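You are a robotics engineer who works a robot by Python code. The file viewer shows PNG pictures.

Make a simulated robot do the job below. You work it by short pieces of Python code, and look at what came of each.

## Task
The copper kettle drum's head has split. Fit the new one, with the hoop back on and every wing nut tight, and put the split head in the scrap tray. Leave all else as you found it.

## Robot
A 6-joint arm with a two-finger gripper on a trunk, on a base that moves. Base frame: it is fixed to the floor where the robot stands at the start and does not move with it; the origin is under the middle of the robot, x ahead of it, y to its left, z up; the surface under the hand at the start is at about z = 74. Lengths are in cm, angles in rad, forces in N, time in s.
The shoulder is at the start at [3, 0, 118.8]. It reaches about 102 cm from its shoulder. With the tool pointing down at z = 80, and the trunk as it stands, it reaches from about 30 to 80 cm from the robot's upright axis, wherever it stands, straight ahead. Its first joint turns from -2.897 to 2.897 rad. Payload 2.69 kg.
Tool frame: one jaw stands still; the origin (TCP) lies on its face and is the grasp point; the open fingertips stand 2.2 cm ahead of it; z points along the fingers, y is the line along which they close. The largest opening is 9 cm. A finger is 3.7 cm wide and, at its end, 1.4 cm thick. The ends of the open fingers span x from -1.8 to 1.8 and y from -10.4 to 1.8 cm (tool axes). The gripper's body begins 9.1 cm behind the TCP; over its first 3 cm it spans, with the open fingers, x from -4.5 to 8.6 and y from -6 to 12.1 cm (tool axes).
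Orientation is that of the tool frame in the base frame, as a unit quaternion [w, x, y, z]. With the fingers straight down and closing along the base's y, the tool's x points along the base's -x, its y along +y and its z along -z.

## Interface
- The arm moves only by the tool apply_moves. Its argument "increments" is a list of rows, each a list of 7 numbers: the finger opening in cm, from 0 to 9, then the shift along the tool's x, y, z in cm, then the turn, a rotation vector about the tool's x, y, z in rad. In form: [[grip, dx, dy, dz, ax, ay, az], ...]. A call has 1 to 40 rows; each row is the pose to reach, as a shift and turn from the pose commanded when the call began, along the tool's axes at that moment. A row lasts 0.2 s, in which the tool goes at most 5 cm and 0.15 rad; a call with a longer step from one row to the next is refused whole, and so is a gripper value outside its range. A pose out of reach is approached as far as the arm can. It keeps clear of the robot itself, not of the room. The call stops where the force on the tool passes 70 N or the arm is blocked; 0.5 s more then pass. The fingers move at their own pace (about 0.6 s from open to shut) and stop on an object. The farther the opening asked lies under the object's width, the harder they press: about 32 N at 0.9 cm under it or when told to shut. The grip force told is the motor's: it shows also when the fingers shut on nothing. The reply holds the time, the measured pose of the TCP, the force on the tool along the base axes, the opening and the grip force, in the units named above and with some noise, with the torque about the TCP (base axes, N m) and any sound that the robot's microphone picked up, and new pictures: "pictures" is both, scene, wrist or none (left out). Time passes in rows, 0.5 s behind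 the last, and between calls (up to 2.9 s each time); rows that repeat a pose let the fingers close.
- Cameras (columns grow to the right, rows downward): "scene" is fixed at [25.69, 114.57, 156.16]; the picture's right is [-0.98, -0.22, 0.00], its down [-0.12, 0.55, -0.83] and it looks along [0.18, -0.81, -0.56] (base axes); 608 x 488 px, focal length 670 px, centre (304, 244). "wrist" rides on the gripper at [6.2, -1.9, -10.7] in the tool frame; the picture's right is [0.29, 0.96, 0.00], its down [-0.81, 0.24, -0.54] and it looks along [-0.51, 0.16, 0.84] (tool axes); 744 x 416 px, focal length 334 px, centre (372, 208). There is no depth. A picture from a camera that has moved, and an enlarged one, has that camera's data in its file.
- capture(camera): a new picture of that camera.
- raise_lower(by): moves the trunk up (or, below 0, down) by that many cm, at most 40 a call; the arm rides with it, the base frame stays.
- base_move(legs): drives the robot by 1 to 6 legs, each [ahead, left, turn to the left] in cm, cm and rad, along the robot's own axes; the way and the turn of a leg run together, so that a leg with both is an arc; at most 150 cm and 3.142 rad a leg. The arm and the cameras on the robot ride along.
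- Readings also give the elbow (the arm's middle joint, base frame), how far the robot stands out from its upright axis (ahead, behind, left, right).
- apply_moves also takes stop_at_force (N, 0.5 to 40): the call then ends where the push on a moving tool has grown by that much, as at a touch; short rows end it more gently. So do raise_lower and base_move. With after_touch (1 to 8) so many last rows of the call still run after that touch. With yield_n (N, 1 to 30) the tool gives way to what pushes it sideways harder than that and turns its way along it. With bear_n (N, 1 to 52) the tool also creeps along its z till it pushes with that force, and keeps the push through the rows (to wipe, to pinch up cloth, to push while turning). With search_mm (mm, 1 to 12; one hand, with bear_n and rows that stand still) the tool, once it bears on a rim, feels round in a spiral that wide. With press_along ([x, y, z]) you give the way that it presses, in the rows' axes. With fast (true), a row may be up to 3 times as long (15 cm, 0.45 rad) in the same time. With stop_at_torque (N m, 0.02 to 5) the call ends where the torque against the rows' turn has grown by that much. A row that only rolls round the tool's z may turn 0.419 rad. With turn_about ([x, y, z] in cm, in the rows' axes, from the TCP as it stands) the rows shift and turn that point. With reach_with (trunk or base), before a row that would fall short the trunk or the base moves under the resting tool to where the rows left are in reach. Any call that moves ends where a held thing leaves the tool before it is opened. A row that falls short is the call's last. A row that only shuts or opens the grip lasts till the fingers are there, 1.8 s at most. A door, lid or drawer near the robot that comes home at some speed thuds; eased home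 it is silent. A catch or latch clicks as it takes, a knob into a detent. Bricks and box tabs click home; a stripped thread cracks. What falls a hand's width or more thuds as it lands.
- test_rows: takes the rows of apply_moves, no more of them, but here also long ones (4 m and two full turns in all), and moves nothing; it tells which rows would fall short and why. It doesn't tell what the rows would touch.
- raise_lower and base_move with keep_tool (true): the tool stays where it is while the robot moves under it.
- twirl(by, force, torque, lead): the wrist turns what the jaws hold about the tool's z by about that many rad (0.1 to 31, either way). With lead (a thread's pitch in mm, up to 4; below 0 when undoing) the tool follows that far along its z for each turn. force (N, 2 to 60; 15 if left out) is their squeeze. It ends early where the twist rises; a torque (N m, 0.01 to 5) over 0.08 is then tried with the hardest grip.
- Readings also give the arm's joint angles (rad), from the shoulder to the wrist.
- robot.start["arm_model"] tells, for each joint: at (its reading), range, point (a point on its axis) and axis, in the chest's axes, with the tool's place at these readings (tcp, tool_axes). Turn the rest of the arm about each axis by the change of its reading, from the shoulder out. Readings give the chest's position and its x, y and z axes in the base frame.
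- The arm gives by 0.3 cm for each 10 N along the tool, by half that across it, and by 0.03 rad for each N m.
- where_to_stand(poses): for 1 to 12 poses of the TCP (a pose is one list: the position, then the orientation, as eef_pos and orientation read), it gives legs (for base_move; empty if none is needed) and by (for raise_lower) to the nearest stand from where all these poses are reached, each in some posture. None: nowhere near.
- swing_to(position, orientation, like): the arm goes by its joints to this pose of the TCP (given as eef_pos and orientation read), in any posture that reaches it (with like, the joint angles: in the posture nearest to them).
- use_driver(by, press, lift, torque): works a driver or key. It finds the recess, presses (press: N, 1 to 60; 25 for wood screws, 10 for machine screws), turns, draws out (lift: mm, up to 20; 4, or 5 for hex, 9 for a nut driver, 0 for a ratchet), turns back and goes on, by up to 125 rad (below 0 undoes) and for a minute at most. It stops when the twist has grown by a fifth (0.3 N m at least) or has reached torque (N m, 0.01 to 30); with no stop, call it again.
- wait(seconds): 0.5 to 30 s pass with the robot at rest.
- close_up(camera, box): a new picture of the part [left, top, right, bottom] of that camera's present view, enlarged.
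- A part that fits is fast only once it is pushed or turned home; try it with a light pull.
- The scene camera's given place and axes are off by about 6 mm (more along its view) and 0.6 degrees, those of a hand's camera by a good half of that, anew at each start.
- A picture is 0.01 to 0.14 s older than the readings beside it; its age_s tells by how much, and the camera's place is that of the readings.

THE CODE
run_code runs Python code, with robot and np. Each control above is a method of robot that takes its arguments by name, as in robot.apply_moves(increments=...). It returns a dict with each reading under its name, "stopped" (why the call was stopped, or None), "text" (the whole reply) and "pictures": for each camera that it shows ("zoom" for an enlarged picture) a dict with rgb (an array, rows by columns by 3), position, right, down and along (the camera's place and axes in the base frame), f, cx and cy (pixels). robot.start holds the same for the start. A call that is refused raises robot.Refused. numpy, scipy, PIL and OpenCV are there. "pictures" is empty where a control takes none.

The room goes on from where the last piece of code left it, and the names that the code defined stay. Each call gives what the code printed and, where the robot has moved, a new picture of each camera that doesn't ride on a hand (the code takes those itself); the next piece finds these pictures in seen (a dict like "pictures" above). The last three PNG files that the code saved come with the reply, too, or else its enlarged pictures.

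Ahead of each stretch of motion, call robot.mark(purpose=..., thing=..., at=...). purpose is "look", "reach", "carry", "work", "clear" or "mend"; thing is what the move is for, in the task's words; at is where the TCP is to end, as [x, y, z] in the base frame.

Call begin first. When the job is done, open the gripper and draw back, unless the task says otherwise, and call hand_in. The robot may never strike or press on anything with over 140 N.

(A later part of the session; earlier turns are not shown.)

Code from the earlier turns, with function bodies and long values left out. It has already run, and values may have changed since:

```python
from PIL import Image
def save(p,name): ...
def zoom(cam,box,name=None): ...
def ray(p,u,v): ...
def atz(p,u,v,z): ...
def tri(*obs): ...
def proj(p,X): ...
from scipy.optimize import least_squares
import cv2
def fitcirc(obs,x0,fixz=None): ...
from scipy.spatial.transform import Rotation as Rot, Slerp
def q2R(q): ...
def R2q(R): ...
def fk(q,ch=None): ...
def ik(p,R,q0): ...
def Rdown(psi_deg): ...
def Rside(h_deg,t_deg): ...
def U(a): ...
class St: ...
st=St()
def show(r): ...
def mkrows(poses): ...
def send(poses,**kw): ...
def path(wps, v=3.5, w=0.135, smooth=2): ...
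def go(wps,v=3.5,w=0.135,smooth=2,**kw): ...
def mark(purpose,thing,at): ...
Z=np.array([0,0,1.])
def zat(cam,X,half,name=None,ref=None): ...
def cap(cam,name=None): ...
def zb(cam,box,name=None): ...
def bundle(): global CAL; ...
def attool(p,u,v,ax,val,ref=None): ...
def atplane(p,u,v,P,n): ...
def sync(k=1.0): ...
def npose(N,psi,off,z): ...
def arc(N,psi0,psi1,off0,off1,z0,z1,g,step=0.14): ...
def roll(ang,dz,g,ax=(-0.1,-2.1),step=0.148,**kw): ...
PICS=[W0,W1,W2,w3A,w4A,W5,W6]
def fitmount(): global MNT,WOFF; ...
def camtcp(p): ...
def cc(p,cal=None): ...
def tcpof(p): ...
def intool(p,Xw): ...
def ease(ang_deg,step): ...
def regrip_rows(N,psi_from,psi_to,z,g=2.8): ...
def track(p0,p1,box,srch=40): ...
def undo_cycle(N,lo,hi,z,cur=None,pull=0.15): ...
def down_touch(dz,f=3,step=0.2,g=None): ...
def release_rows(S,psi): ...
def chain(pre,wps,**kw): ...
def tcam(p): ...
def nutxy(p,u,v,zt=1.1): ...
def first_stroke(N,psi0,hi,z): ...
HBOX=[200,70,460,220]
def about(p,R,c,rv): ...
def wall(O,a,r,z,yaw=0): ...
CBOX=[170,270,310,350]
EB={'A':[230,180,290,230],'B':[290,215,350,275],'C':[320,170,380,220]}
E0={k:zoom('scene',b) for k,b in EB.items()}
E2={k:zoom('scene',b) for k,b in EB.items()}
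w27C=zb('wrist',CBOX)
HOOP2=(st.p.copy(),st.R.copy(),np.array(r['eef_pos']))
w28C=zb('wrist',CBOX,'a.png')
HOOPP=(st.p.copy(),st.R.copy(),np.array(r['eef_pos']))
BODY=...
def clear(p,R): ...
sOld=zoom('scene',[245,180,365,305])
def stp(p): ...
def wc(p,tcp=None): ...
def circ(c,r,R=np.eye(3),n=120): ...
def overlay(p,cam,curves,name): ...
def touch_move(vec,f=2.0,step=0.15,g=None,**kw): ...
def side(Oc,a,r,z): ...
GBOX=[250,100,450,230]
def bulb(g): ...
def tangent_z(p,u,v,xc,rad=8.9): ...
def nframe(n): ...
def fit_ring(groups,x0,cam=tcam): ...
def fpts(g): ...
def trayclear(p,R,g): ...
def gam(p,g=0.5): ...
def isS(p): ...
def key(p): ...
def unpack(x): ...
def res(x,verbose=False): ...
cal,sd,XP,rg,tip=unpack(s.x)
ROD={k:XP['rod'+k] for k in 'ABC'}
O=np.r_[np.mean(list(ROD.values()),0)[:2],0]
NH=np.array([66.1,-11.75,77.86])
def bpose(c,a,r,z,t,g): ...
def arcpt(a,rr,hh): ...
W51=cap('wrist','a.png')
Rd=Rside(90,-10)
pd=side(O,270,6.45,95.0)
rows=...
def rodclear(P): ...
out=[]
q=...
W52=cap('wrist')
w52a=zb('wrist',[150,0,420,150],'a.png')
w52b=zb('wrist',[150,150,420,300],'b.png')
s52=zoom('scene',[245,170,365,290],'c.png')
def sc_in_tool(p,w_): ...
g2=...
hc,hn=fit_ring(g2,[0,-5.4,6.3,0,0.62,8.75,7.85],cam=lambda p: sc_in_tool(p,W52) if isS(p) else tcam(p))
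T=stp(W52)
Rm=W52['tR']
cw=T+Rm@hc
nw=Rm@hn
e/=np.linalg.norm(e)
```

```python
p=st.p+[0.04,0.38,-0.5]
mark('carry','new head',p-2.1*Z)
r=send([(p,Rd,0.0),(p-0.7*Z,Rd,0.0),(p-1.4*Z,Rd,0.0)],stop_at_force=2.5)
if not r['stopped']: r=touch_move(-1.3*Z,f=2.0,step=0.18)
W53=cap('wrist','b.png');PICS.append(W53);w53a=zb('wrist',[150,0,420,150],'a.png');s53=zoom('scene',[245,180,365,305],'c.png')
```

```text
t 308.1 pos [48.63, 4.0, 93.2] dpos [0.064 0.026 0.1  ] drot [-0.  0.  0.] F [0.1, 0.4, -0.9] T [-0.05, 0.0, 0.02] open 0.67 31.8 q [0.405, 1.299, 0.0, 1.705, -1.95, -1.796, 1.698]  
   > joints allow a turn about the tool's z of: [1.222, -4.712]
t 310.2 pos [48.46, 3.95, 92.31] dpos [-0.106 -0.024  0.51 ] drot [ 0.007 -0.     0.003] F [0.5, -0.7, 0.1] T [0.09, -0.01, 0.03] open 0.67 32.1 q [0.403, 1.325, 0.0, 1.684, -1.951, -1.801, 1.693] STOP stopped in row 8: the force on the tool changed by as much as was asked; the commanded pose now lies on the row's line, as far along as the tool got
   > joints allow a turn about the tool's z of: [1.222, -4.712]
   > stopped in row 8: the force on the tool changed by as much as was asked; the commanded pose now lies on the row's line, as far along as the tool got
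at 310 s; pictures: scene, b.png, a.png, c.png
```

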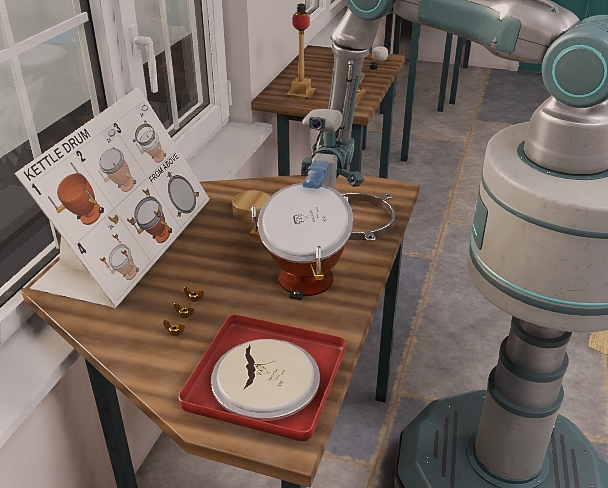

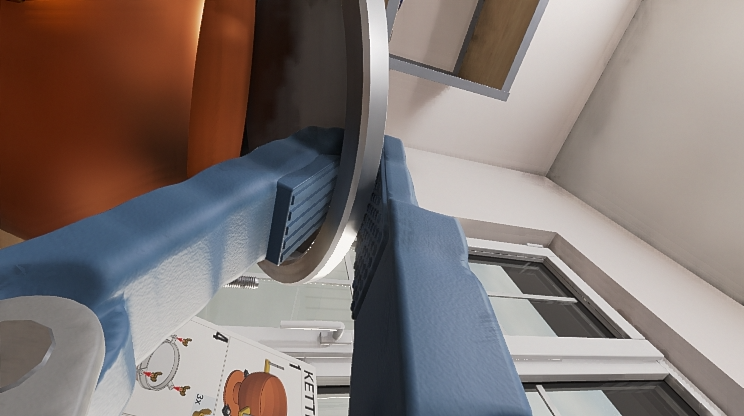

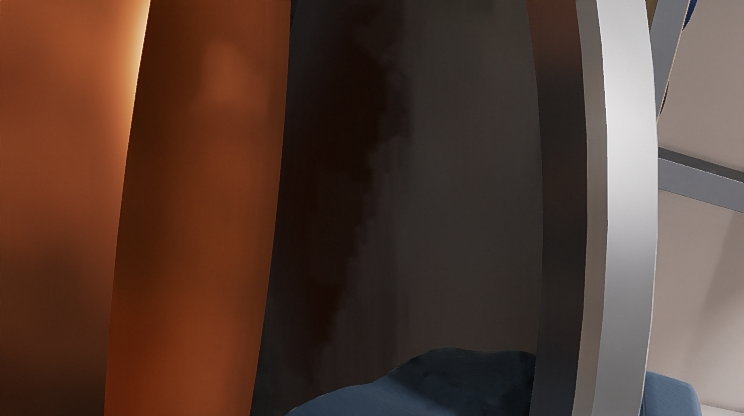

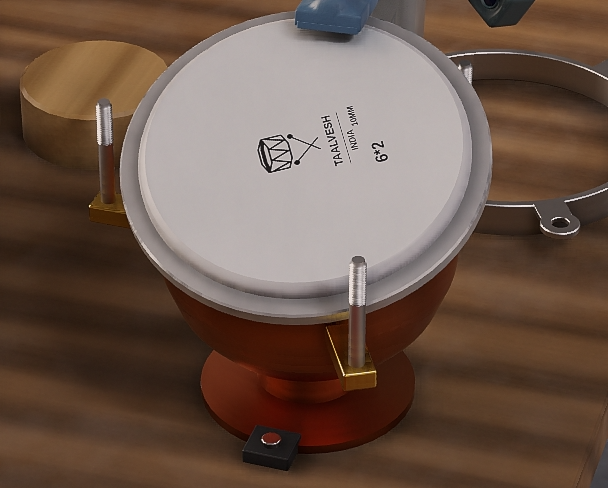

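```python
def rimclear(p,R,g):
    P=fpts(g);P=np.vstack([P,P*[0,1,1]]);P=p+P@R.T;rr=np.linalg.norm(P[:,:2]-O[:2],axis=1)
    return round(np.hypot(np.maximum(np.abs(rr-7.4)-0.13,0),np.maximum(P[:,2]-86.7,0)).min(),2)
Ob=O+[0.04,0,0]
rows=[(st.p.copy(),st.R.copy(),1.35)]+[bpose(Ob,270,s_,z_,t,g_) for s_,z_,t,g_ in[(5.1,90.3,-8,1.8),(5.5,90.1,-4,1.8),(6.0,89.9,0,2.2),(6.5,89.75,4,2.2),(7.0,89.55,8,2.5),(7.4,89.3,11,2.5),(7.75,89.0,12,2.5),(8.02,88.6,12,2.5)]]
print([rimclear(*x) for x in rows])
assert min(rimclear(*x) for x in rows)>0.2
mark('carry','new head',bpose(Ob,270,8.38,84.2,3,2.6)[0])
r=send(rows)
W54=cap('wrist','b.png');PICS.append(W54);w54=zb('wrist',GBOX,'a.png');s54=zoom('scene',[245,180,365,305],'c.png')
```

```text
[np.float64(0.84), np.float64(1.15), np.float64(1.32), np.float64(1.57), np.float64(1.63), np.float64(1.6), np.float64(1.37), np.float64(1.09), np.float64(0.81)]
t 312.8 pos [48.65, 1.69, 91.93] dpos [ 0.084  0.04  -0.021] drot [ 0.004  0.003 -0.   ] F [0.3, -0.1, -0.3] T [0.0, -0.02, 0.02] open 2.56 0.4 q [0.443, 1.126, 0.0, 1.803, -2.046, -1.459, 1.763]  
   > joints allow a turn about the tool's z of: [1.222, -4.712]
at 313 s; pictures: scene, b.png, a.png, c.png
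```

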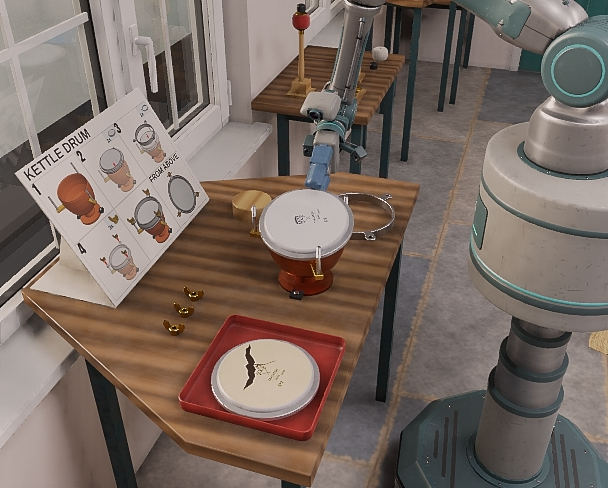

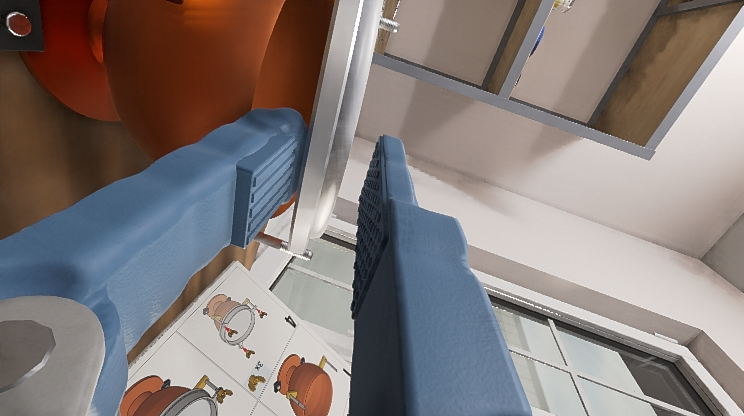

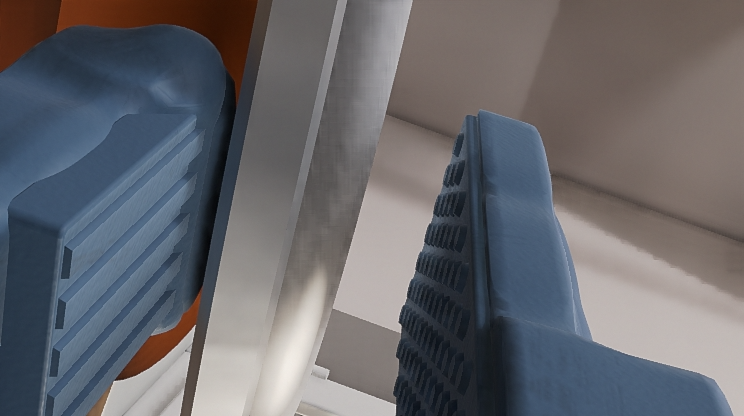

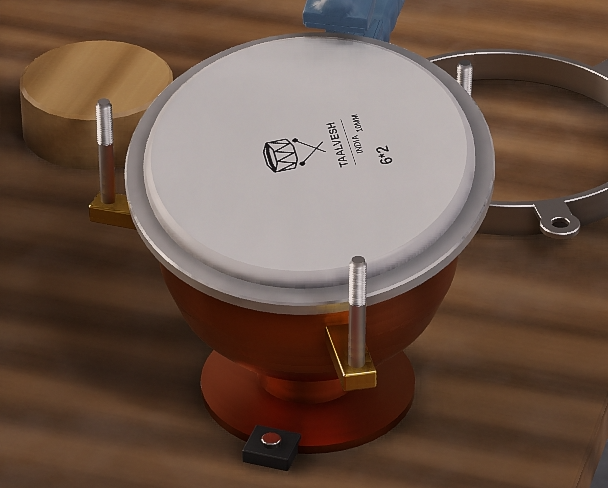

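```python
g3=[(8.95,0.7,[(s54,[(125,170),(133,128),(160,91),(200,64),(440,63),(470,92),(491,135),(495,165),(131,210)]),(w54,[(337,10),(319,110),(298,210),(275,310),(249,410)])]),
    (8.95,0.15,[(s54,[(190,284),(250,308),(310,314),(400,296),(455,260)]),(w54,[(271,10),(254,110),(236,210),(217,310),(195,410)])])]
hc2,hn2=fit_ring(g3,[0,-3,9,0,0.05],cam=lambda p: sc_in_tool(p,W54) if isS(p) else tcam(p))
T=stp(W54);Rm=W54['tR'];cw=T+Rm@hc2;nw=Rm@hn2;print('world',cw-O,nw,tangent_z(W54,298,254,hc2[0],8.95))
e=np.array([0,1.,0]);e-=nw*(e@nw);e/=np.linalg.norm(e)
print('far inner bottom',cw+7.88*e-O,'near inner bottom',cw-7.88*e-O,'near outer',cw-8.78*e-O,'bulb',T+Rm@bulb(2.56)-O)
overlay(s54,cc(s54),[(circ(cw+0.7*nw,8.95,Rm@nframe(hn2)),'lime'),(circ(cw+1.55*nw,7.6,Rm@nframe(hn2)),'red')],'c.png')
```

```text
centre [ 0.167 -3.088  9.071] normal [0.017 0.996 0.089] sag 5.111258960277221 radii [] res [ 1.  2.  0. -4.  1.  1. -0.  0.  1. -2.  1.  1.  0. -1. -0. -1. -1.  1.
  2.  1. -0. -0.  1.  2.]
world [-0.081 -0.127 87.036] [-0.014  0.29   0.957] 9.251411126626824
far inner bottom [-0.047  7.413 84.748] near inner bottom [-0.114 -7.668 89.323] near outer [-0.118 -8.529 89.584] bulb [ 0.088 -7.993 88.498]
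at 313 s; pictures: c.png
```

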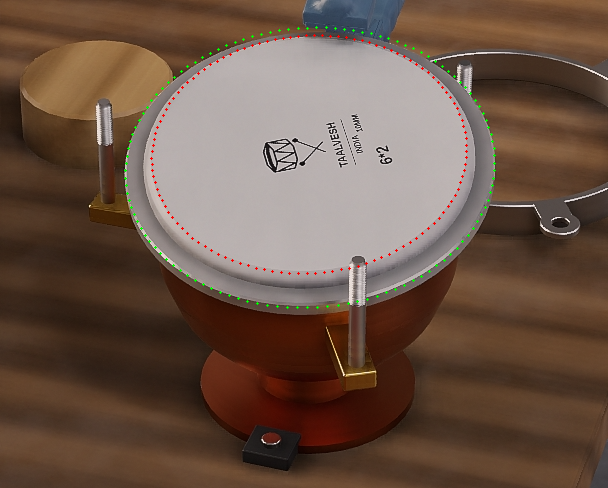

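```python
rows=[bpose(Ob,270,s_,z_,t,g_) for s_,z_,t,g_ in[(8.25,88.1,11,2.5),(8.42,87.4,9,2.5),(8.45,86.7,7,2.5),(8.45,86.0,5,2.9),(8.42,85.3,3,2.9),(8.38,84.7,2,2.9),(8.38,84.1,2,2.9)]]
r=send(rows,stop_at_force=4)
assert not r['stopped']
W55=cap('wrist');PICS.append(W55)
mark('clear','new head',bpose(Ob,270,12,84.05,2,2.9)[0])
r=go([bpose(Ob,270,12,84.05,2,2.9)+(1.2,)],smooth=1)
W56=cap('wrist','b.png');PICS.append(W56);w56=zb('wrist',[190,0,510,260],'a.png');s56=zoom('scene',[245,180,365,305])
cv=[(circ([*O[:2],85.4],8.95),'lime'),(circ([*O[:2],86.78],7.6),'red')]
overlay(s56,cc(s56),cv,'c.png')
```

```text
t 315.1 pos [48.54, 0.69, 87.71] dpos [-0.026  0.015 -0.027] drot [0.001 0.003 0.006] F [0.3, 0.7, -0.1] T [0.0, 0.02, 0.0] open 2.82 0.1 q [0.468, 1.323, 0.0, 1.639, -2.044, -1.616, 1.73]  
   > joints allow a turn about the tool's z of: [1.222, -4.712]
t 316.5 pos [48.63, -2.89, 87.69] dpos [0.064 0.055 0.003] drot [0.001 0.003 0.006] F [0.2, 0.3, 0.5] T [-0.04, -0.04, -0.01] open 2.82 0.0 q [0.529, 1.339, 0.0, 1.576, -2.101, -1.649, 1.766]  
   > joints allow a turn about the tool's z of: [1.222, -4.712]
at 317 s; pictures: scene, b.png, a.png, c.png
```

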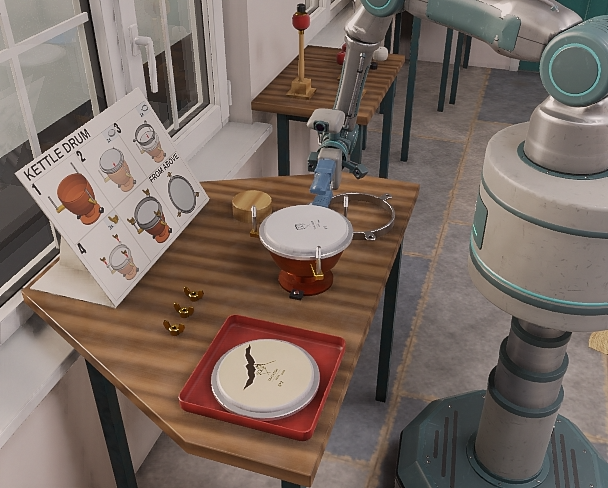

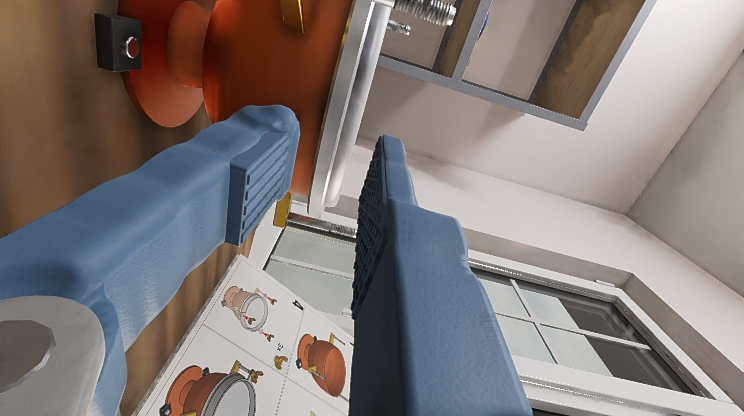

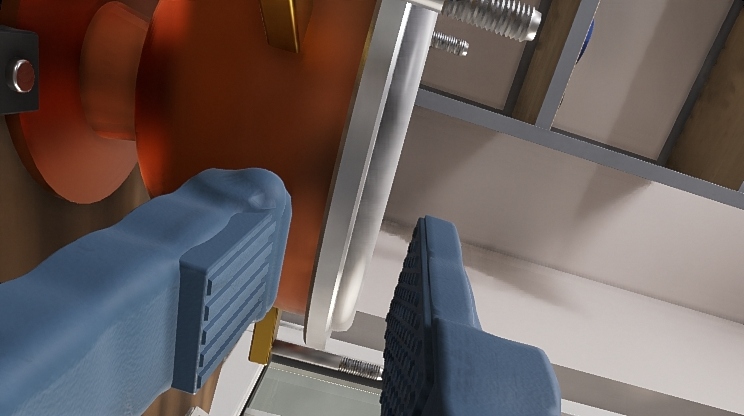

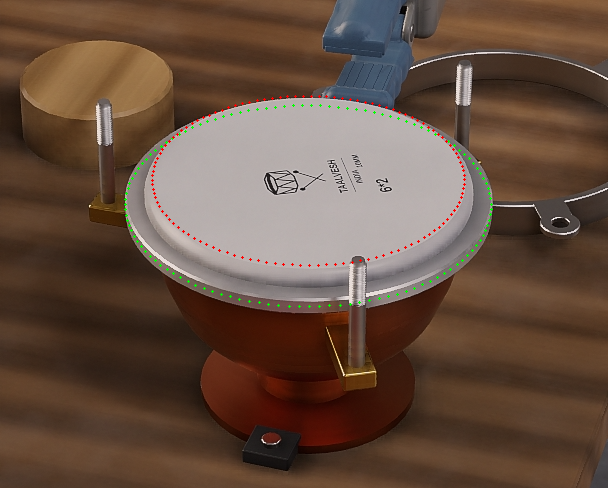

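```python
a=cv2.cvtColor(sOld['rgb'],cv2.COLOR_RGB2GRAY);b_=cv2.cvtColor(s56['rgb'],cv2.COLOR_RGB2GRAY)
Image.fromarray(np.dstack([a,b_,b_])[70:340,100:520]).resize((1050,675),Image.BICUBIC).save('a.png')
w56b=zb('wrist',[250,100,450,230]);overlay(w56b,wc(w56b),[(circ([*O[:2],85.3],8.95),'lime'),(circ([*O[:2],85.88],8.95),'cyan'),(circ([*O[:2],86.78],7.45),'red')],'b.png')
print(tangent_z(w56,318,347,0,8.95),W56['tR'].T@(np.r_[O[:2],85.5]-stp(W56)))
sN=zoom('scene',[275,200,335,248],'c.png')
```

```text
13.363584900232901 [ 0.072 -1.703 12.979]
at 317 s; pictures: a.png, b.png, c.png
```

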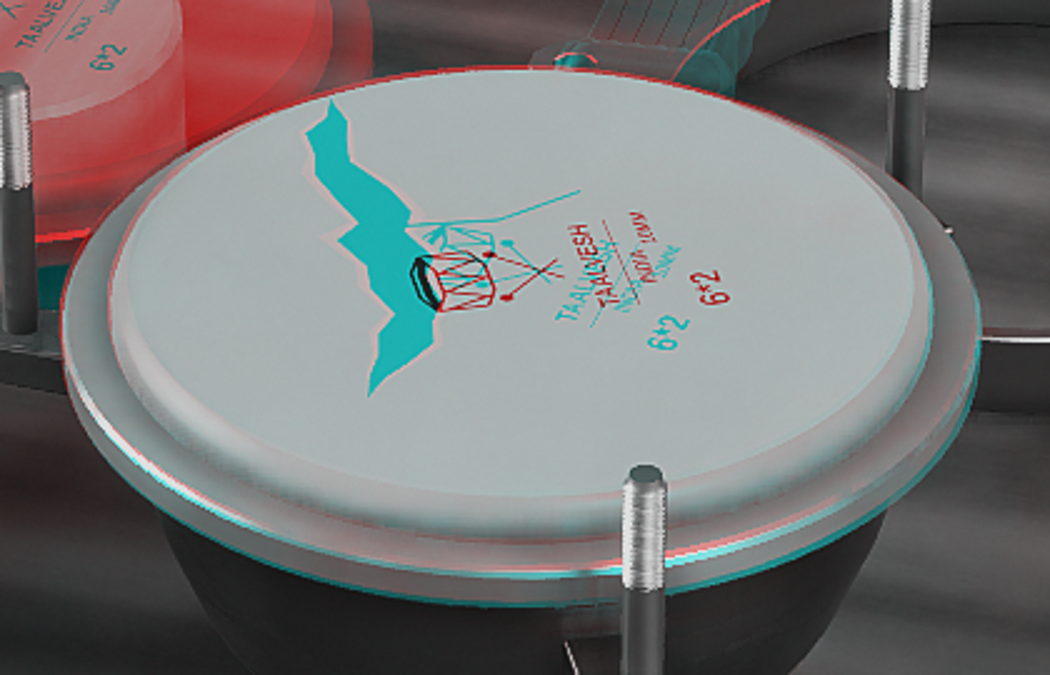

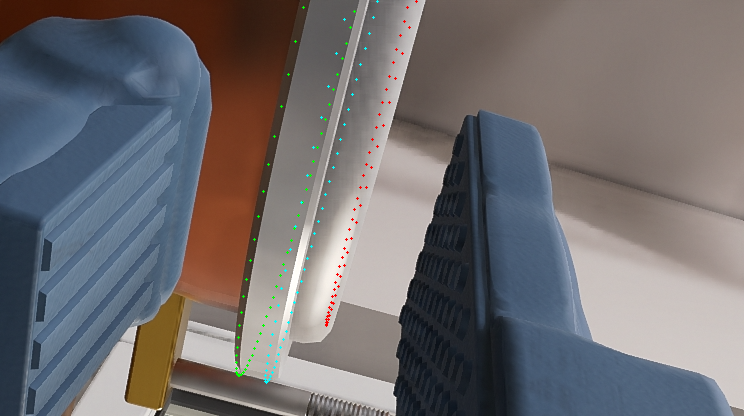

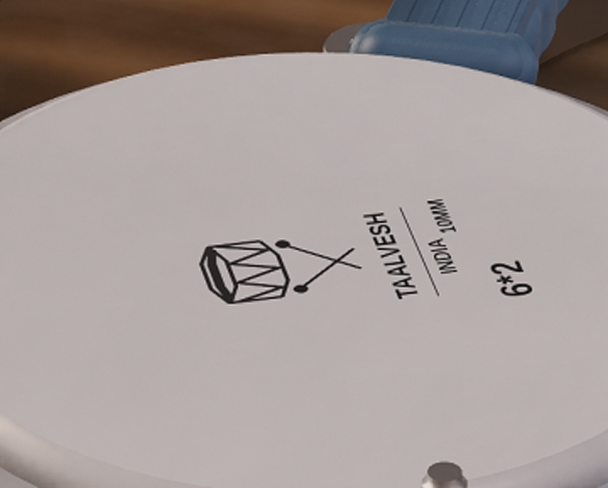

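```python
def head_centre(p,pts):
    P=np.array([atz(cc(p),u,v,86.74)[:2] for u,v in pts]);Q=np.array([XP[k][:2] for k in('d1','d2','l1','l2')])-O[:2]
    a=Q-Q.mean(0);b=P-P.mean(0);th=np.arctan2((a[:,0]*b[:,1]-a[:,1]*b[:,0]).sum(),(a*b).sum());M=np.array([[np.cos(th),-np.sin(th)],[np.sin(th),np.cos(th)]])
    return P.mean(0)-M@Q.mean(0)-O[:2],np.degrees(th)
print(head_centre(sN,[(283,244),(301,289),(400,207),(438,295)]))
qs=np.array(st.last['joint angles']);Rh=HOOPP[1];ph=HOOPP[0]+Rh@np.array([0,0.3,0])
for dz in (7,11):
    qe,_=ik(ph+dz*Z,Rh,[0.489,0.92,0,1.955,0.026,0.265,2.194]);print(qe)
    for k in np.linspace(0,1,11):
        p,R=fk(qs+(qe-qs)*k);P=p+BODY@R.T;print(p,clear(p,R),round(np.linalg.norm(P[:,:2]-O[:2],axis=1).min(),1),round(np.hypot(np.maximum(np.linalg.norm(P[:,:2]-NH[:2],axis=1)-4.5,0),np.maximum(P[:,2]-77.8,0)).min(),1))
```

```text
(array([-0.051,  0.171]), np.float64(30.646472013209227))
[0.484 0.883 0.    1.959 0.    0.299 2.221]
[48.383 -2.78  87.863] (np.float64(0.0), np.float64(7.8), np.float64(55.3)) 10.7 10.9
[54.127 -3.62  86.255] (np.float64(0.7), np.float64(7.0), np.float64(55.3)) 11.7 8.2
[59.219 -6.206 84.908] (np.float64(5.7), np.float64(5.6), np.float64(55.2)) 16.7 3.2
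[ 62.99  -10.153  83.804] (np.float64(9.4), np.float64(4.6), np.float64(55.0)) 20.4 0.8
[ 64.966 -14.857  82.905] (np.float64(11.3), np.float64(3.8), np.float64(54.7)) 22.3 0.3
[ 64.945 -19.581  82.181] (np.float64(13.4), np.float64(3.3), np.float64(54.3)) 24.4 2.2
[ 63.017 -23.574  81.639] (np.float64(14.5), np.float64(3.2), np.float64(53.9)) 25.5 5.9
[ 59.547 -26.187  81.332] (np.float64(15.2), np.float64(3.4), np.float64(53.4)) 26.1 9.4
[ 55.113 -26.972  81.373] (np.float64(15.7), np.float64(4.1), np.float64(52.8)) 26.3 12.3
[ 50.408 -25.749  81.919] (np.float64(15.8), np.float64(5.4), np.float64(52.1)) 26.2 14.7
[ 46.13  -22.639  83.16 ] (np.float64(15.0), np.float64(7.0), np.float64(51.4)) 25.7 16.7
[0.484 0.792 0.    1.986 0.    0.364 2.221]
[48.383 -2.78  87.863] (np.float64(0.0), np.float64(7.8), np.float64(55.3)) 10.7 10.9
[54.318 -3.751 86.511] (np.float64(0.9), np.float64(7.3), np.float64(55.4)) 11.9 8.2
[59.576 -6.52  85.508] (np.float64(6.1), np.float64(6.3), np.float64(55.5)) 17.1 3.2
[ 63.45  -10.674  84.832] (np.float64(9.8), np.float64(5.7), np.float64(55.3)) 20.8 1.9
[ 65.451 -15.567  84.42 ] (np.float64(11.9), np.float64(5.4), np.float64(55.1)) 22.9 1.7
[ 65.378 -20.422  84.207] (np.float64(14.1), np.float64(5.4), np.float64(54.8)) 25.1 3.9
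[ 63.343 -24.453  84.158] (np.float64(15.4), np.float64(5.7), np.float64(54.3)) 26.1 7.4
[ 59.745 -26.99   84.299] (np.float64(16.3), np.float64(6.4), np.float64(53.7)) 26.6 10.7
[ 55.2   -27.585  84.726] (np.float64(16.8), np.float64(7.4), np.float64(53.1)) 26.7 13.5
[ 50.427 -26.082  85.608] (np.float64(16.7), np.float64(9.1), np.float64(52.3)) 26.4 15.8
[ 46.13  -22.639  87.16 ] (np.float64(16.1), np.float64(11.0), np.float64(51.4)) 25.7 17.8
at 317 s; pictures: none, as the robot has not moved
```

```python
pv=np.array([51,-18,91.]);Rv=Rside(25,62)
rows=path([(st.p+[0,-2.5,3],Rside(85,12),2.5),(pv,Rv,1.4)],w=0.145,smooth=2)
q=qs.copy()
for p,R,g_ in rows: q,_=ik(p,R,q);print(p,clear(p,R),q)
qe,_=ik(ph+6*Z,Rh,[0.489,0.92,0,1.955,0.026,0.265,2.194])
for k in np.linspace(0,1,7): p,R=fk(q+(qe-q)*k);print(p,clear(p,R))
tr_=robot.test_rows(increments=mkrows(rows))['text'];print(tr_)
assert tr_.startswith('every') and min(clear(*fk(q+(qe-q)*k))[1] for k in np.linspace(0,1,15))>5
mark('reach','hoop',HOOPP[0])
r=send(rows)
r=robot.swing_to(position=(ph+6*Z).tolist(),orientation=[float(v) for v in R2q(Rh)],like=qe.tolist());st.p,st.R=ph+6*Z,Rh.copy();show(r)
assert not r['stopped']
r=go([(ph+2.6*Z,Rh,1.4,1.5)],smooth=1)
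w57=zb('wrist',HBOX,'b.png');PICS.append(w57);w57C=zb('wrist',[195,250,315,320],'a.png');sNew=zoom('scene',[245,180,365,305],'c.png')
```

```text
[48.566 -3.441 88.282] (np.float64(0.4), np.float64(8.5), np.float64(55.3)) [ 0.542  1.311  0.     1.599 -2.098 -1.618  1.772]
[48.595 -4.674 89.583] (np.float64(1.5), np.float64(10.4), np.float64(54.8)) [ 0.569  1.23   0.     1.673 -2.094 -1.534  1.787]
[48.733 -6.199 90.577] (np.float64(3.0), np.float64(11.3), np.float64(53.9)) [ 0.6    1.145  0.     1.756 -2.071 -1.425  1.82 ]
[48.971 -7.537 90.739] (np.float64(4.2), np.float64(11.4), np.float64(52.7)) [ 0.624  1.085  0.     1.823 -2.029 -1.322  1.862]
[49.225 -8.844 90.772] (np.float64(5.2), np.float64(11.5), np.float64(51.6)) [ 0.64   1.029  0.     1.885 -1.98  -1.217  1.904]
[ 49.479 -10.152  90.804] (np.float64(6.3), np.float64(11.6), np.float64(50.4)) [ 0.649  0.974  0.     1.942 -1.926 -1.109  1.944]
[ 49.732 -11.46   90.837] (np.float64(7.5), np.float64(11.7), np.float64(49.4)) [ 0.65   0.92   0.     1.995 -1.869 -1.     1.984]
[ 49.986 -12.768  90.869] (np.float64(8.8), np.float64(11.9), np.float64(48.5)) [ 0.643  0.869  0.     2.04  -1.808 -0.887  2.024]
[ 50.239 -14.076  90.902] (np.float64(10.2), np.float64(12.2), np.float64(47.7)) [ 0.628  0.822  0.     2.079 -1.745 -0.771  2.066]
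[ 50.493 -15.384  90.935] (np.float64(11.6), np.float64(12.5), np.float64(47.1)) [ 0.605  0.781  0.     2.108 -1.681 -0.652  2.111]
[ 50.746 -16.692  90.967] (np.float64(13.1), np.float64(12.9), np.float64(46.8)) [ 0.576  0.746  0.     2.127 -1.62  -0.528  2.161]
[ 50.93  -17.637  90.991] (np.float64(14.2), np.float64(13.2), np.float64(46.7)) [ 0.551  0.726  0.     2.133 -1.582 -0.436  2.203]
[ 51. -18.  91.] (np.float64(14.7), np.float64(13.3), np.float64(46.8)) [ 0.541  0.719  0.     2.134 -1.569 -0.4    2.221]
[ 51. -18.  91.] (np.float64(14.7), np.float64(13.3), np.float64(46.8))
[ 52.116 -21.333  89.665] (np.float64(15.2), np.float64(12.1), np.float64(47.6))
[ 51.919 -24.051  88.18 ] (np.float64(15.0), np.float64(10.8), np.float64(48.4))
[ 50.742 -25.721  86.577] (np.float64(15.0), np.float64(9.5), np.float64(49.2))
[ 49.04  -26.066  84.947] (np.float64(15.1), np.float64(8.3), np.float64(50.0))
[ 47.333 -24.999  83.423] (np.float64(15.0), np.float64(7.2), np.float64(50.7))
[ 46.13  -22.639  82.16 ] (np.float64(14.8), np.float64(6.0), np.float64(51.4))
every row is in reach
t 319.7 pos [51.13, -18.04, 90.85] dpos [ 0.13 -0.04 -0.15] drot [ 0.005 -0.003  0.001] F [-0.3, 0.2, -0.5] T [-0.02, 0.03, -0.01] open 1.35 0.1 q [0.543, 0.716, 0.0, 2.142, -1.557, -0.407, 2.206]  
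   > joints allow a turn about the tool's z of: [0.698, -5.236]
t 322.3 pos [46.18, -22.76, 82.37] dpos [ 0.05  -0.121  0.21 ] drot [-0.     0.002  0.001] F [0.3, 0.2, -0.4] T [0.01, -0.01, 0.01] open 1.35 0.1 q [0.483, 0.895, 0.0, 1.962, 0.0, 0.283, 2.22]  
t 323.6 pos [46.2, -22.54, 78.76] dpos [0.07  0.099 0.   ] drot [-0.     0.002  0.001] F [-0.4, -0.4, 0.3] T [-0.01, 0.0, 0.0] open 1.35 0.0 q [0.483, 0.976, 0.0, 1.93, 0.0, 0.234, 2.22]  
   > joints allow a turn about the tool's z of: [0.698, -5.236]
at 324 s; pictures: scene, b.png, a.png, c.png
```

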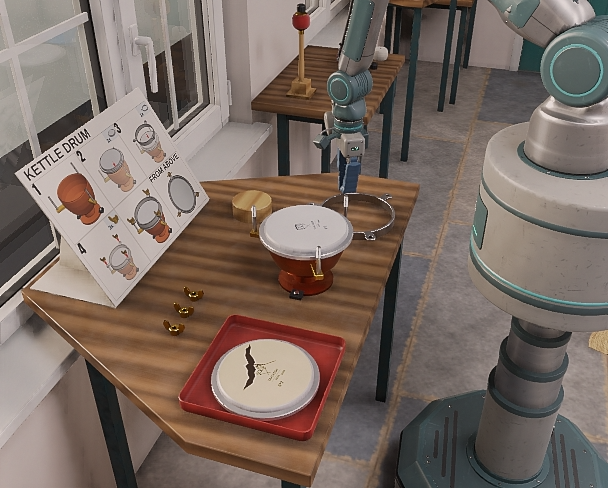

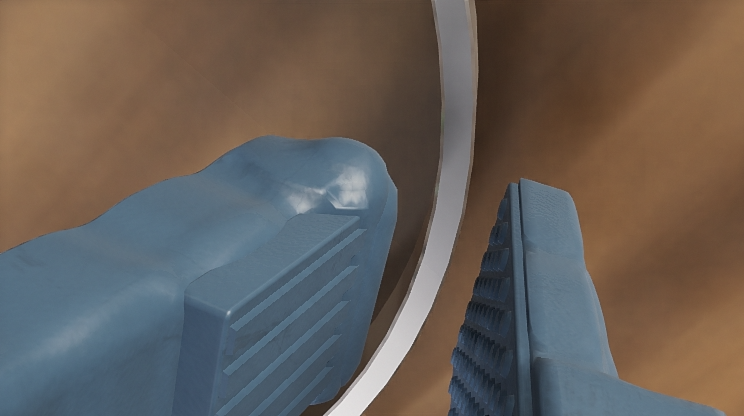

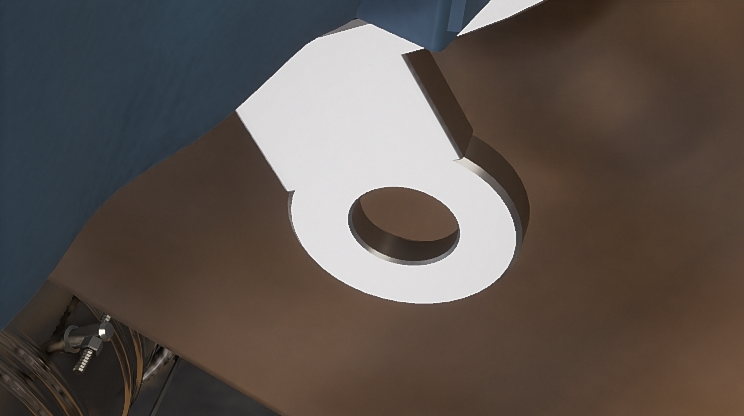

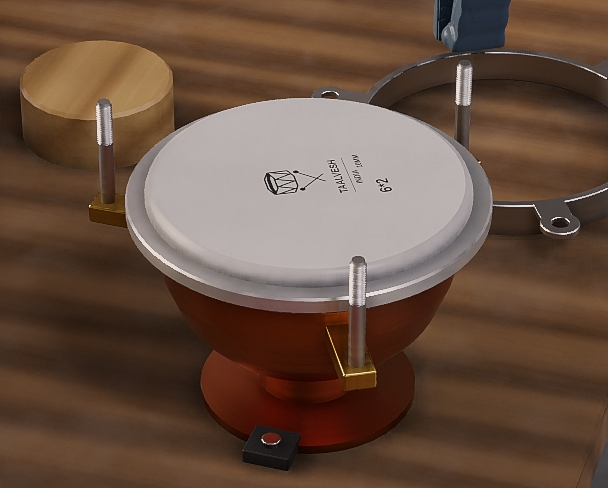

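```python
zt=stp(w57)[2]-76.0
wy=atz(tcam(w57),449,265,zt);earC=atz(tcam(w57C),404,225,zt);earRef=atz(tcam(w28C),440,296,0.22);print(zt,wy,earC,earRef)
d=np.array([np.clip(earC[0]-earRef[0],-0.3,0.3),wy[1]+0.1,0]);print(d)
p=st.p+st.R@d;R=st.R.copy()
r=send([(p-0.3*Z,R,1.35),(p-1.2*Z,R,1.35),(p-2.0*Z,R,1.35)],stop_at_force=4)
assert not r['stopped']
r=touch_move(-1.0*Z,f=2.0,step=0.14)
assert r['stopped'] and abs(st.p[2]-76.2)<0.25
p=st.p+R@np.array([0,-0.1,0]);r=send([(p,R,1.35),(p,R,0.0)])
w58C=zb('wrist',CBOX,'a.png');PICS.append(w58C);w58=zb('wrist',HBOX,'b.png')
```

```text
2.7596998432276933 [-0.257 -0.318  2.76 ] [-9.091 -3.617  2.76 ] [-9.091 -3.264  0.22 ]
[-0.    -0.218  0.   ]
t 324.9 pos [45.99, -22.49, 76.72] dpos [-0.047 -0.049 -0.04 ] drot [-0.     0.002  0.001] F [-0.9, 0.0, 0.3] T [0.01, -0.01, 0.0] open 1.35 0.0 q [0.482, 1.019, 0.0, 1.915, 0.0, 0.204, 2.222]  
   > joints allow a turn about the tool's z of: [0.698, -5.236]
t 326.7 pos [45.97, -22.42, 76.11] dpos [-0.067  0.021  0.35 ] drot [0.    0.    0.001] F [-1.9, -1.0, 3.0] T [0.0, 0.03, -0.02] open 1.35 0.0 q [0.48, 1.035, 0.0, 1.908, -0.002, 0.197, 2.227] STOP stopped in row 7: the force on the tool changed by as much as was asked; the commanded pose now lies on the row's line, as far along as the tool got
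   > joints allow a turn about the tool's z of: [0.698, -5.236]
   > stopped in row 7: the force on the tool changed by as much as was asked; the commanded pose now lies on the row's line, as far along as the tool got
t 327.4 pos [46.02, -22.41, 76.11] dpos [ 0.025 -0.059  0.   ] drot [-0.002  0.002  0.001] F [-1.0, -0.8, 0.9] T [-0.2, -0.05, 0.09] open 0.56 31.5 q [0.478, 1.035, 0.0, 1.908, -0.01, 0.195, 2.236]  
   > joints allow a turn about the tool's z of: [0.698, -5.236]
at 327 s; pictures: scene, a.png, b.png
```

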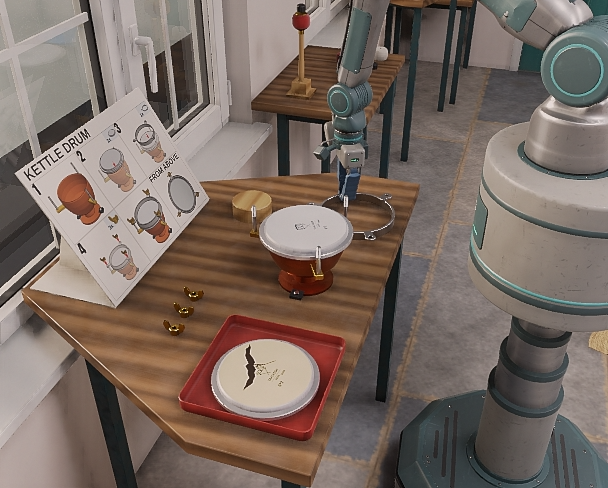

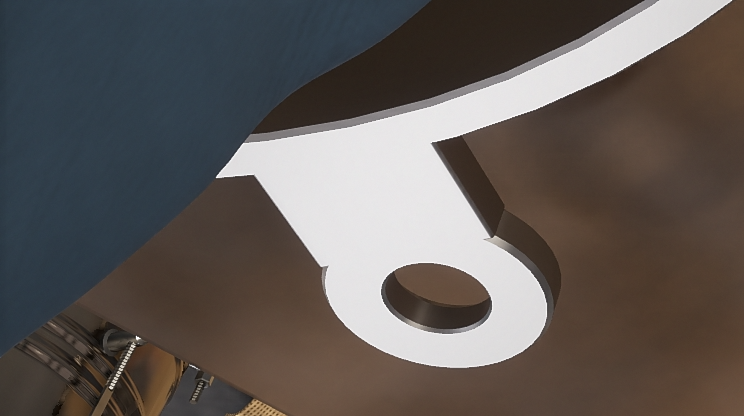

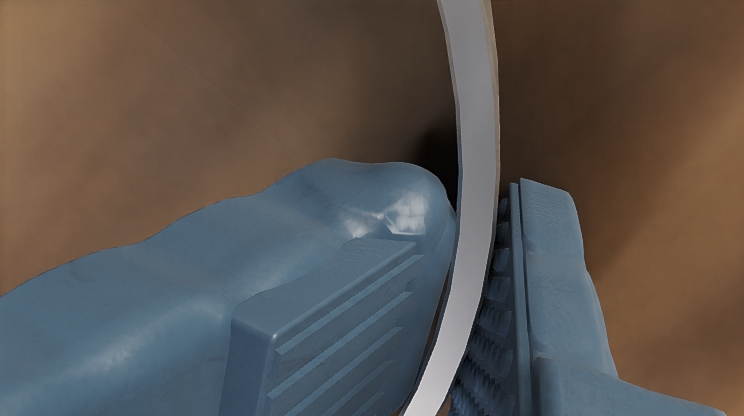

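```python
ph2=HOOP2[0].copy();Rh=HOOP2[1];print(ph2,HOOP2[2],stp(w27C))
mark('carry','hoop',[ph2[0],ph2[1],88.2])
up=st.p.copy();up[2]=92.5
r=go([(st.p+1.0*Z,None,0.0,0.7),(up,None,0.0),((up+ph2)/2+2.3*Z,Rh,0.0),(ph2+3*Z,Rh,0.0),(ph2,Rh,0.0,1.0)],v=2.5,smooth=3)
w59C=zb('wrist',CBOX,'a.png');PICS.append(w59C)
E3={k:zoom('scene',b) for k,b in EB.items()}
def tile(ims,name): Image.fromarray(np.vstack([np.hstack(row) for row in ims])).save(name)
def crop(p,k):
    u,v=proj(cc(p),ROD[k]).astype(int);im=np.pad(p['rgb'],((200,200),(200,200),(0,0)));return cv2.resize(im[v+200-130:v+200+70,u+200-90:u+200+90],None,fx=2,fy=2,interpolation=cv2.INTER_CUBIC)
tile([[crop(E[k],k) for k in 'ABC'] for E in (E2,E3)],'b.png');save(w27C,'c.png')
```

```text
[52.003  2.153 90.84 ] [52.03  2.02 90.71] [52.081  2.019 90.748]
t 333.0 pos [52.06, 2.18, 90.89] dpos [0.057 0.027 0.05 ] drot [-0.003 -0.005  0.003] F [0.0, 0.5, -4.9] T [-0.31, -0.16, -0.01] open 0.56 31.1 q [-0.047, 0.702, 0.0, 2.004, -0.005, 0.431, 2.756]  
   > joints allow a turn about the tool's z of: [0.175, -5.76]
at 333 s; pictures: scene, a.png, b.png, c.png
```

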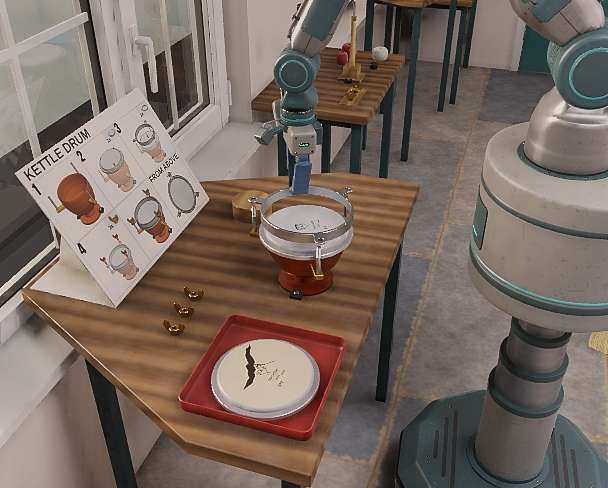

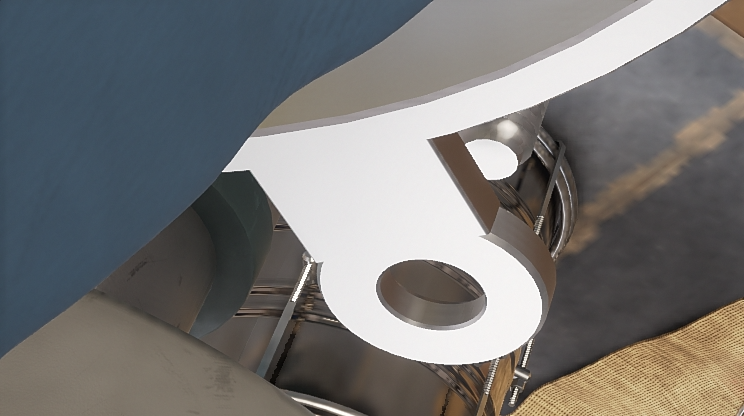

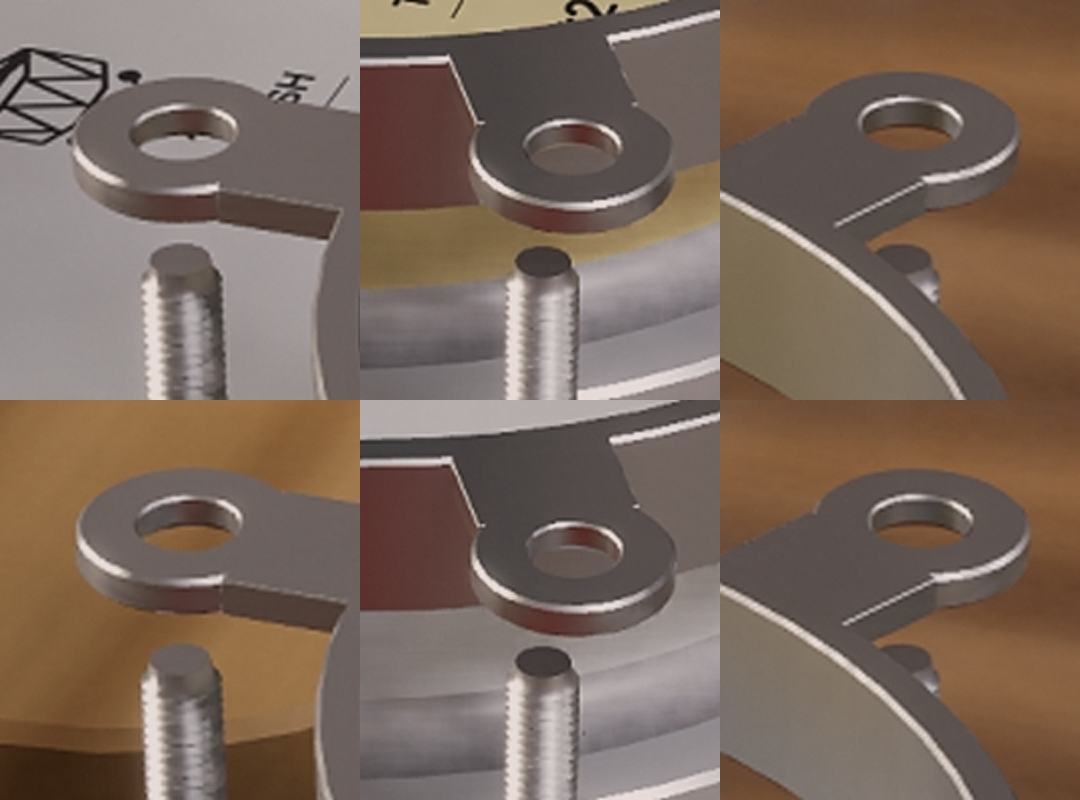

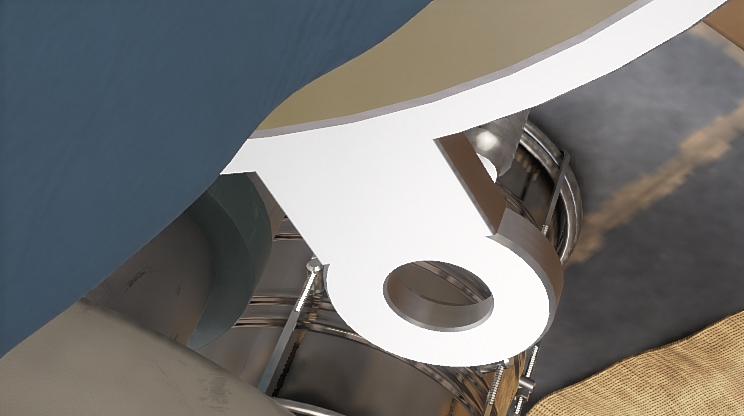

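```python
def uncrop(p,k,x,y): u,v=proj(cc(p),ROD[k]).astype(int);return np.array([u-90+(x+.5)/2-.5,v-130+(y+.5)/2-.5])
def hoopfit(E,holes,rods,w_,hC,rC):
    Q={k:ROD[k]-np.mean(list(ROD.values()),0) for k in 'ABC'};cm=wc(w_)
    o,d=ray(cm,*rC);e=ROD['C']-o;cm['position']=o+e-d*(d@e);print('cam shift',e-d*(d@e))
    def res(x):
        Rm=Rot.from_rotvec(x[3:]).as_matrix();out=[]
        for k in 'ABC':
            out+=list((proj(cc(E[k]),x[:3]+Rm@Q[k])-proj(cc(E[k]),ROD[k]))-(np.array(holes[k])-rods[k])/2)
        out+=list((proj(cm,x[:3]+Rm@Q['C'])-hC)/2.5)
        gp=w_['tR'].T@(x[:3]+Rm@(8.68*U(295))-stp(w_));out+=[gp[1]/0.1,(gp[2]-0.15)/0.1]
        return out
    s=least_squares(res,np.r_[O[:2],90.5,0,0,0]);Rm=Rot.from_rotvec(s.x[3:]).as_matrix()
    print(s.x[:3]-O,s.x[3:],np.round(s.fun,1));print({k:s.x[:3]+Rm@Q[k]-ROD[k] for k in 'ABC'});return s.x
xh=hoopfit(E3,{'A':(189,121),'B':(214,147),'C':(200,121)},{'A':(181,260),'B':(183,261),'C':(183,261)},w59C,(431,295),(490,160))
```

```text
cam shift [-0.068  0.114  0.034]
[-0.222  0.115 90.693] [-0.005 -0.008  0.011] [-0.6  0.  -0.   0.   0.3  0.5  0.4  0.8 -1.   0.1]
{'A': array([-0.212,  0.234,  1.749]), 'B': array([-0.329,  0.065,  1.575]), 'C': array([-0.124,  0.046,  1.651])}
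at 333 s; pictures: none, as the robot has not moved
```

```python
def hoopcorr(xh,dz,k=1.0):
    p,R=about(st.p,st.R,xh[:3],-k*xh[3:]);return p+k*np.r_[O[:2]-xh[:2],0]-dz*Z,R
p,R=hoopcorr(xh,0.85)
r=go([(p,R,0.0,0.5)],smooth=1)
w60C=zb('wrist',CBOX,'a.png');PICS.append(w60C)
E4={k:zoom('scene',b) for k,b in EB.items()}
tile([[crop(E4[k],k) for k in 'ABC']],'b.png')
```

```text
t 334.0 pos [52.07, 1.98, 89.98] dpos [-0.065 -0.017  0.059] drot [-0.004 -0.002  0.004] F [0.5, 0.2, -4.3] T [-0.34, -0.13, 0.01] open 0.56 31.5 q [-0.038, 0.726, 0.0, 1.991, 0.01, 0.426, 2.744]  
   > joints allow a turn about the tool's z of: [0.175, -5.76]
at 334 s; pictures: scene, a.png, b.png
```

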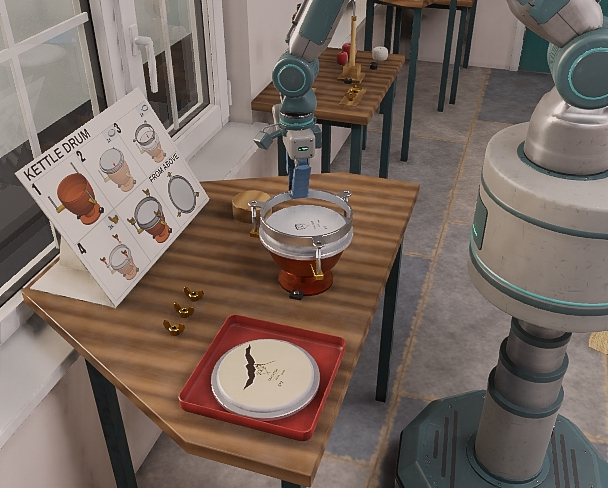

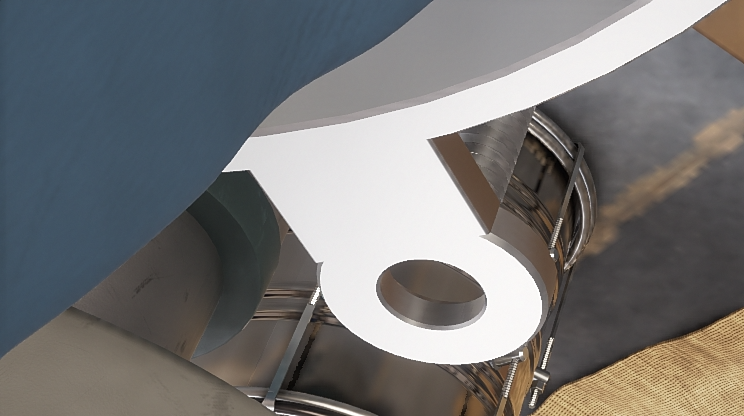

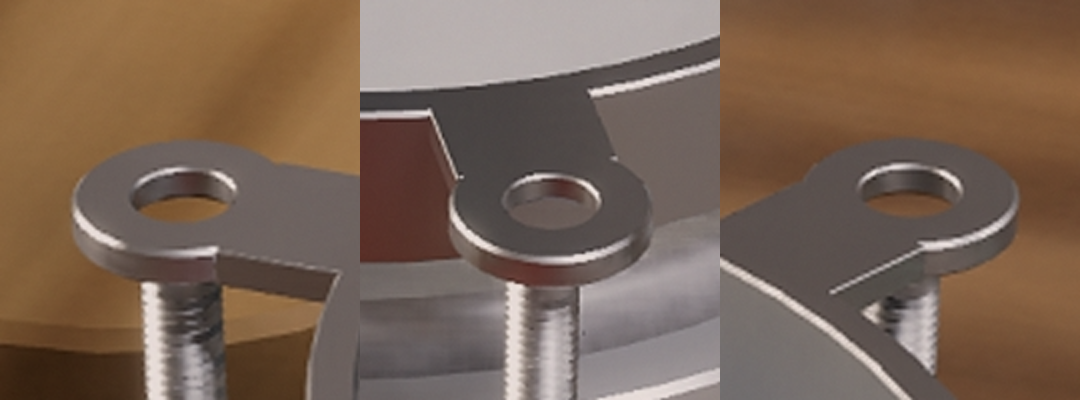

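```python
p=st.p+[0.07,-0.01,0];R=st.R.copy()
r=send([(p-d*Z,R,0.0) for d in (0.15,0.4,0.65,0.9,1.1)],stop_at_force=5)
if not r['stopped']: r=touch_move(-1.3*Z,f=7,step=0.14)
w61C=zb('wrist',CBOX,'a.png');PICS.append(w61C)
E5={k:zoom('scene',b) for k,b in EB.items()};s61=zoom('scene',[245,180,365,305],'c.png')
def crop2(p,k):
    u,v=proj(cc(p),ROD[k]).astype(int);im=np.pad(p['rgb'],((200,200),(200,200),(0,0)));return cv2.resize(im[v+200-60:v+200+140,u+200-90:u+200+90],None,fx=2,fy=2,interpolation=cv2.INTER_CUBIC)
tile([[crop2(E[k],k) for k in 'ABC'] for E in (E0,E5)],'b.png')
```

```text
t 335.3 pos [52.26, 1.95, 89.02] dpos [ 0.055 -0.037  0.199] drot [ 0.    -0.003  0.002] F [-0.2, 1.7, -4.0] T [-0.3, -0.14, -0.03] open 0.56 31.4 q [-0.038, 0.75, 0.0, 1.984, 0.014, 0.408, 2.738]  
   > joints allow a turn about the tool's z of: [0.175, -5.76]
t 337.7 pos [52.14, 2.06, 88.23] dpos [-0.065  0.073  0.709] drot [ 0.    -0.003  0.002] F [-0.2, 0.8, -2.2] T [-0.27, -0.17, -0.02] open 0.56 31.4 q [-0.038, 0.766, 0.0, 1.981, 0.014, 0.396, 2.738] STOP stopped in row 9: the force on the tool changed by as much as was asked; the commanded pose now lies on the row's line, as far along as the tool got
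   > joints allow a turn about the tool's z of: [0.175, -5.76]
   > stopped in row 9: the force on the tool changed by as much as was asked; the commanded pose now lies on the row's line, as far along as the tool got
at 338 s; pictures: scene, a.png, c.png, b.png
```

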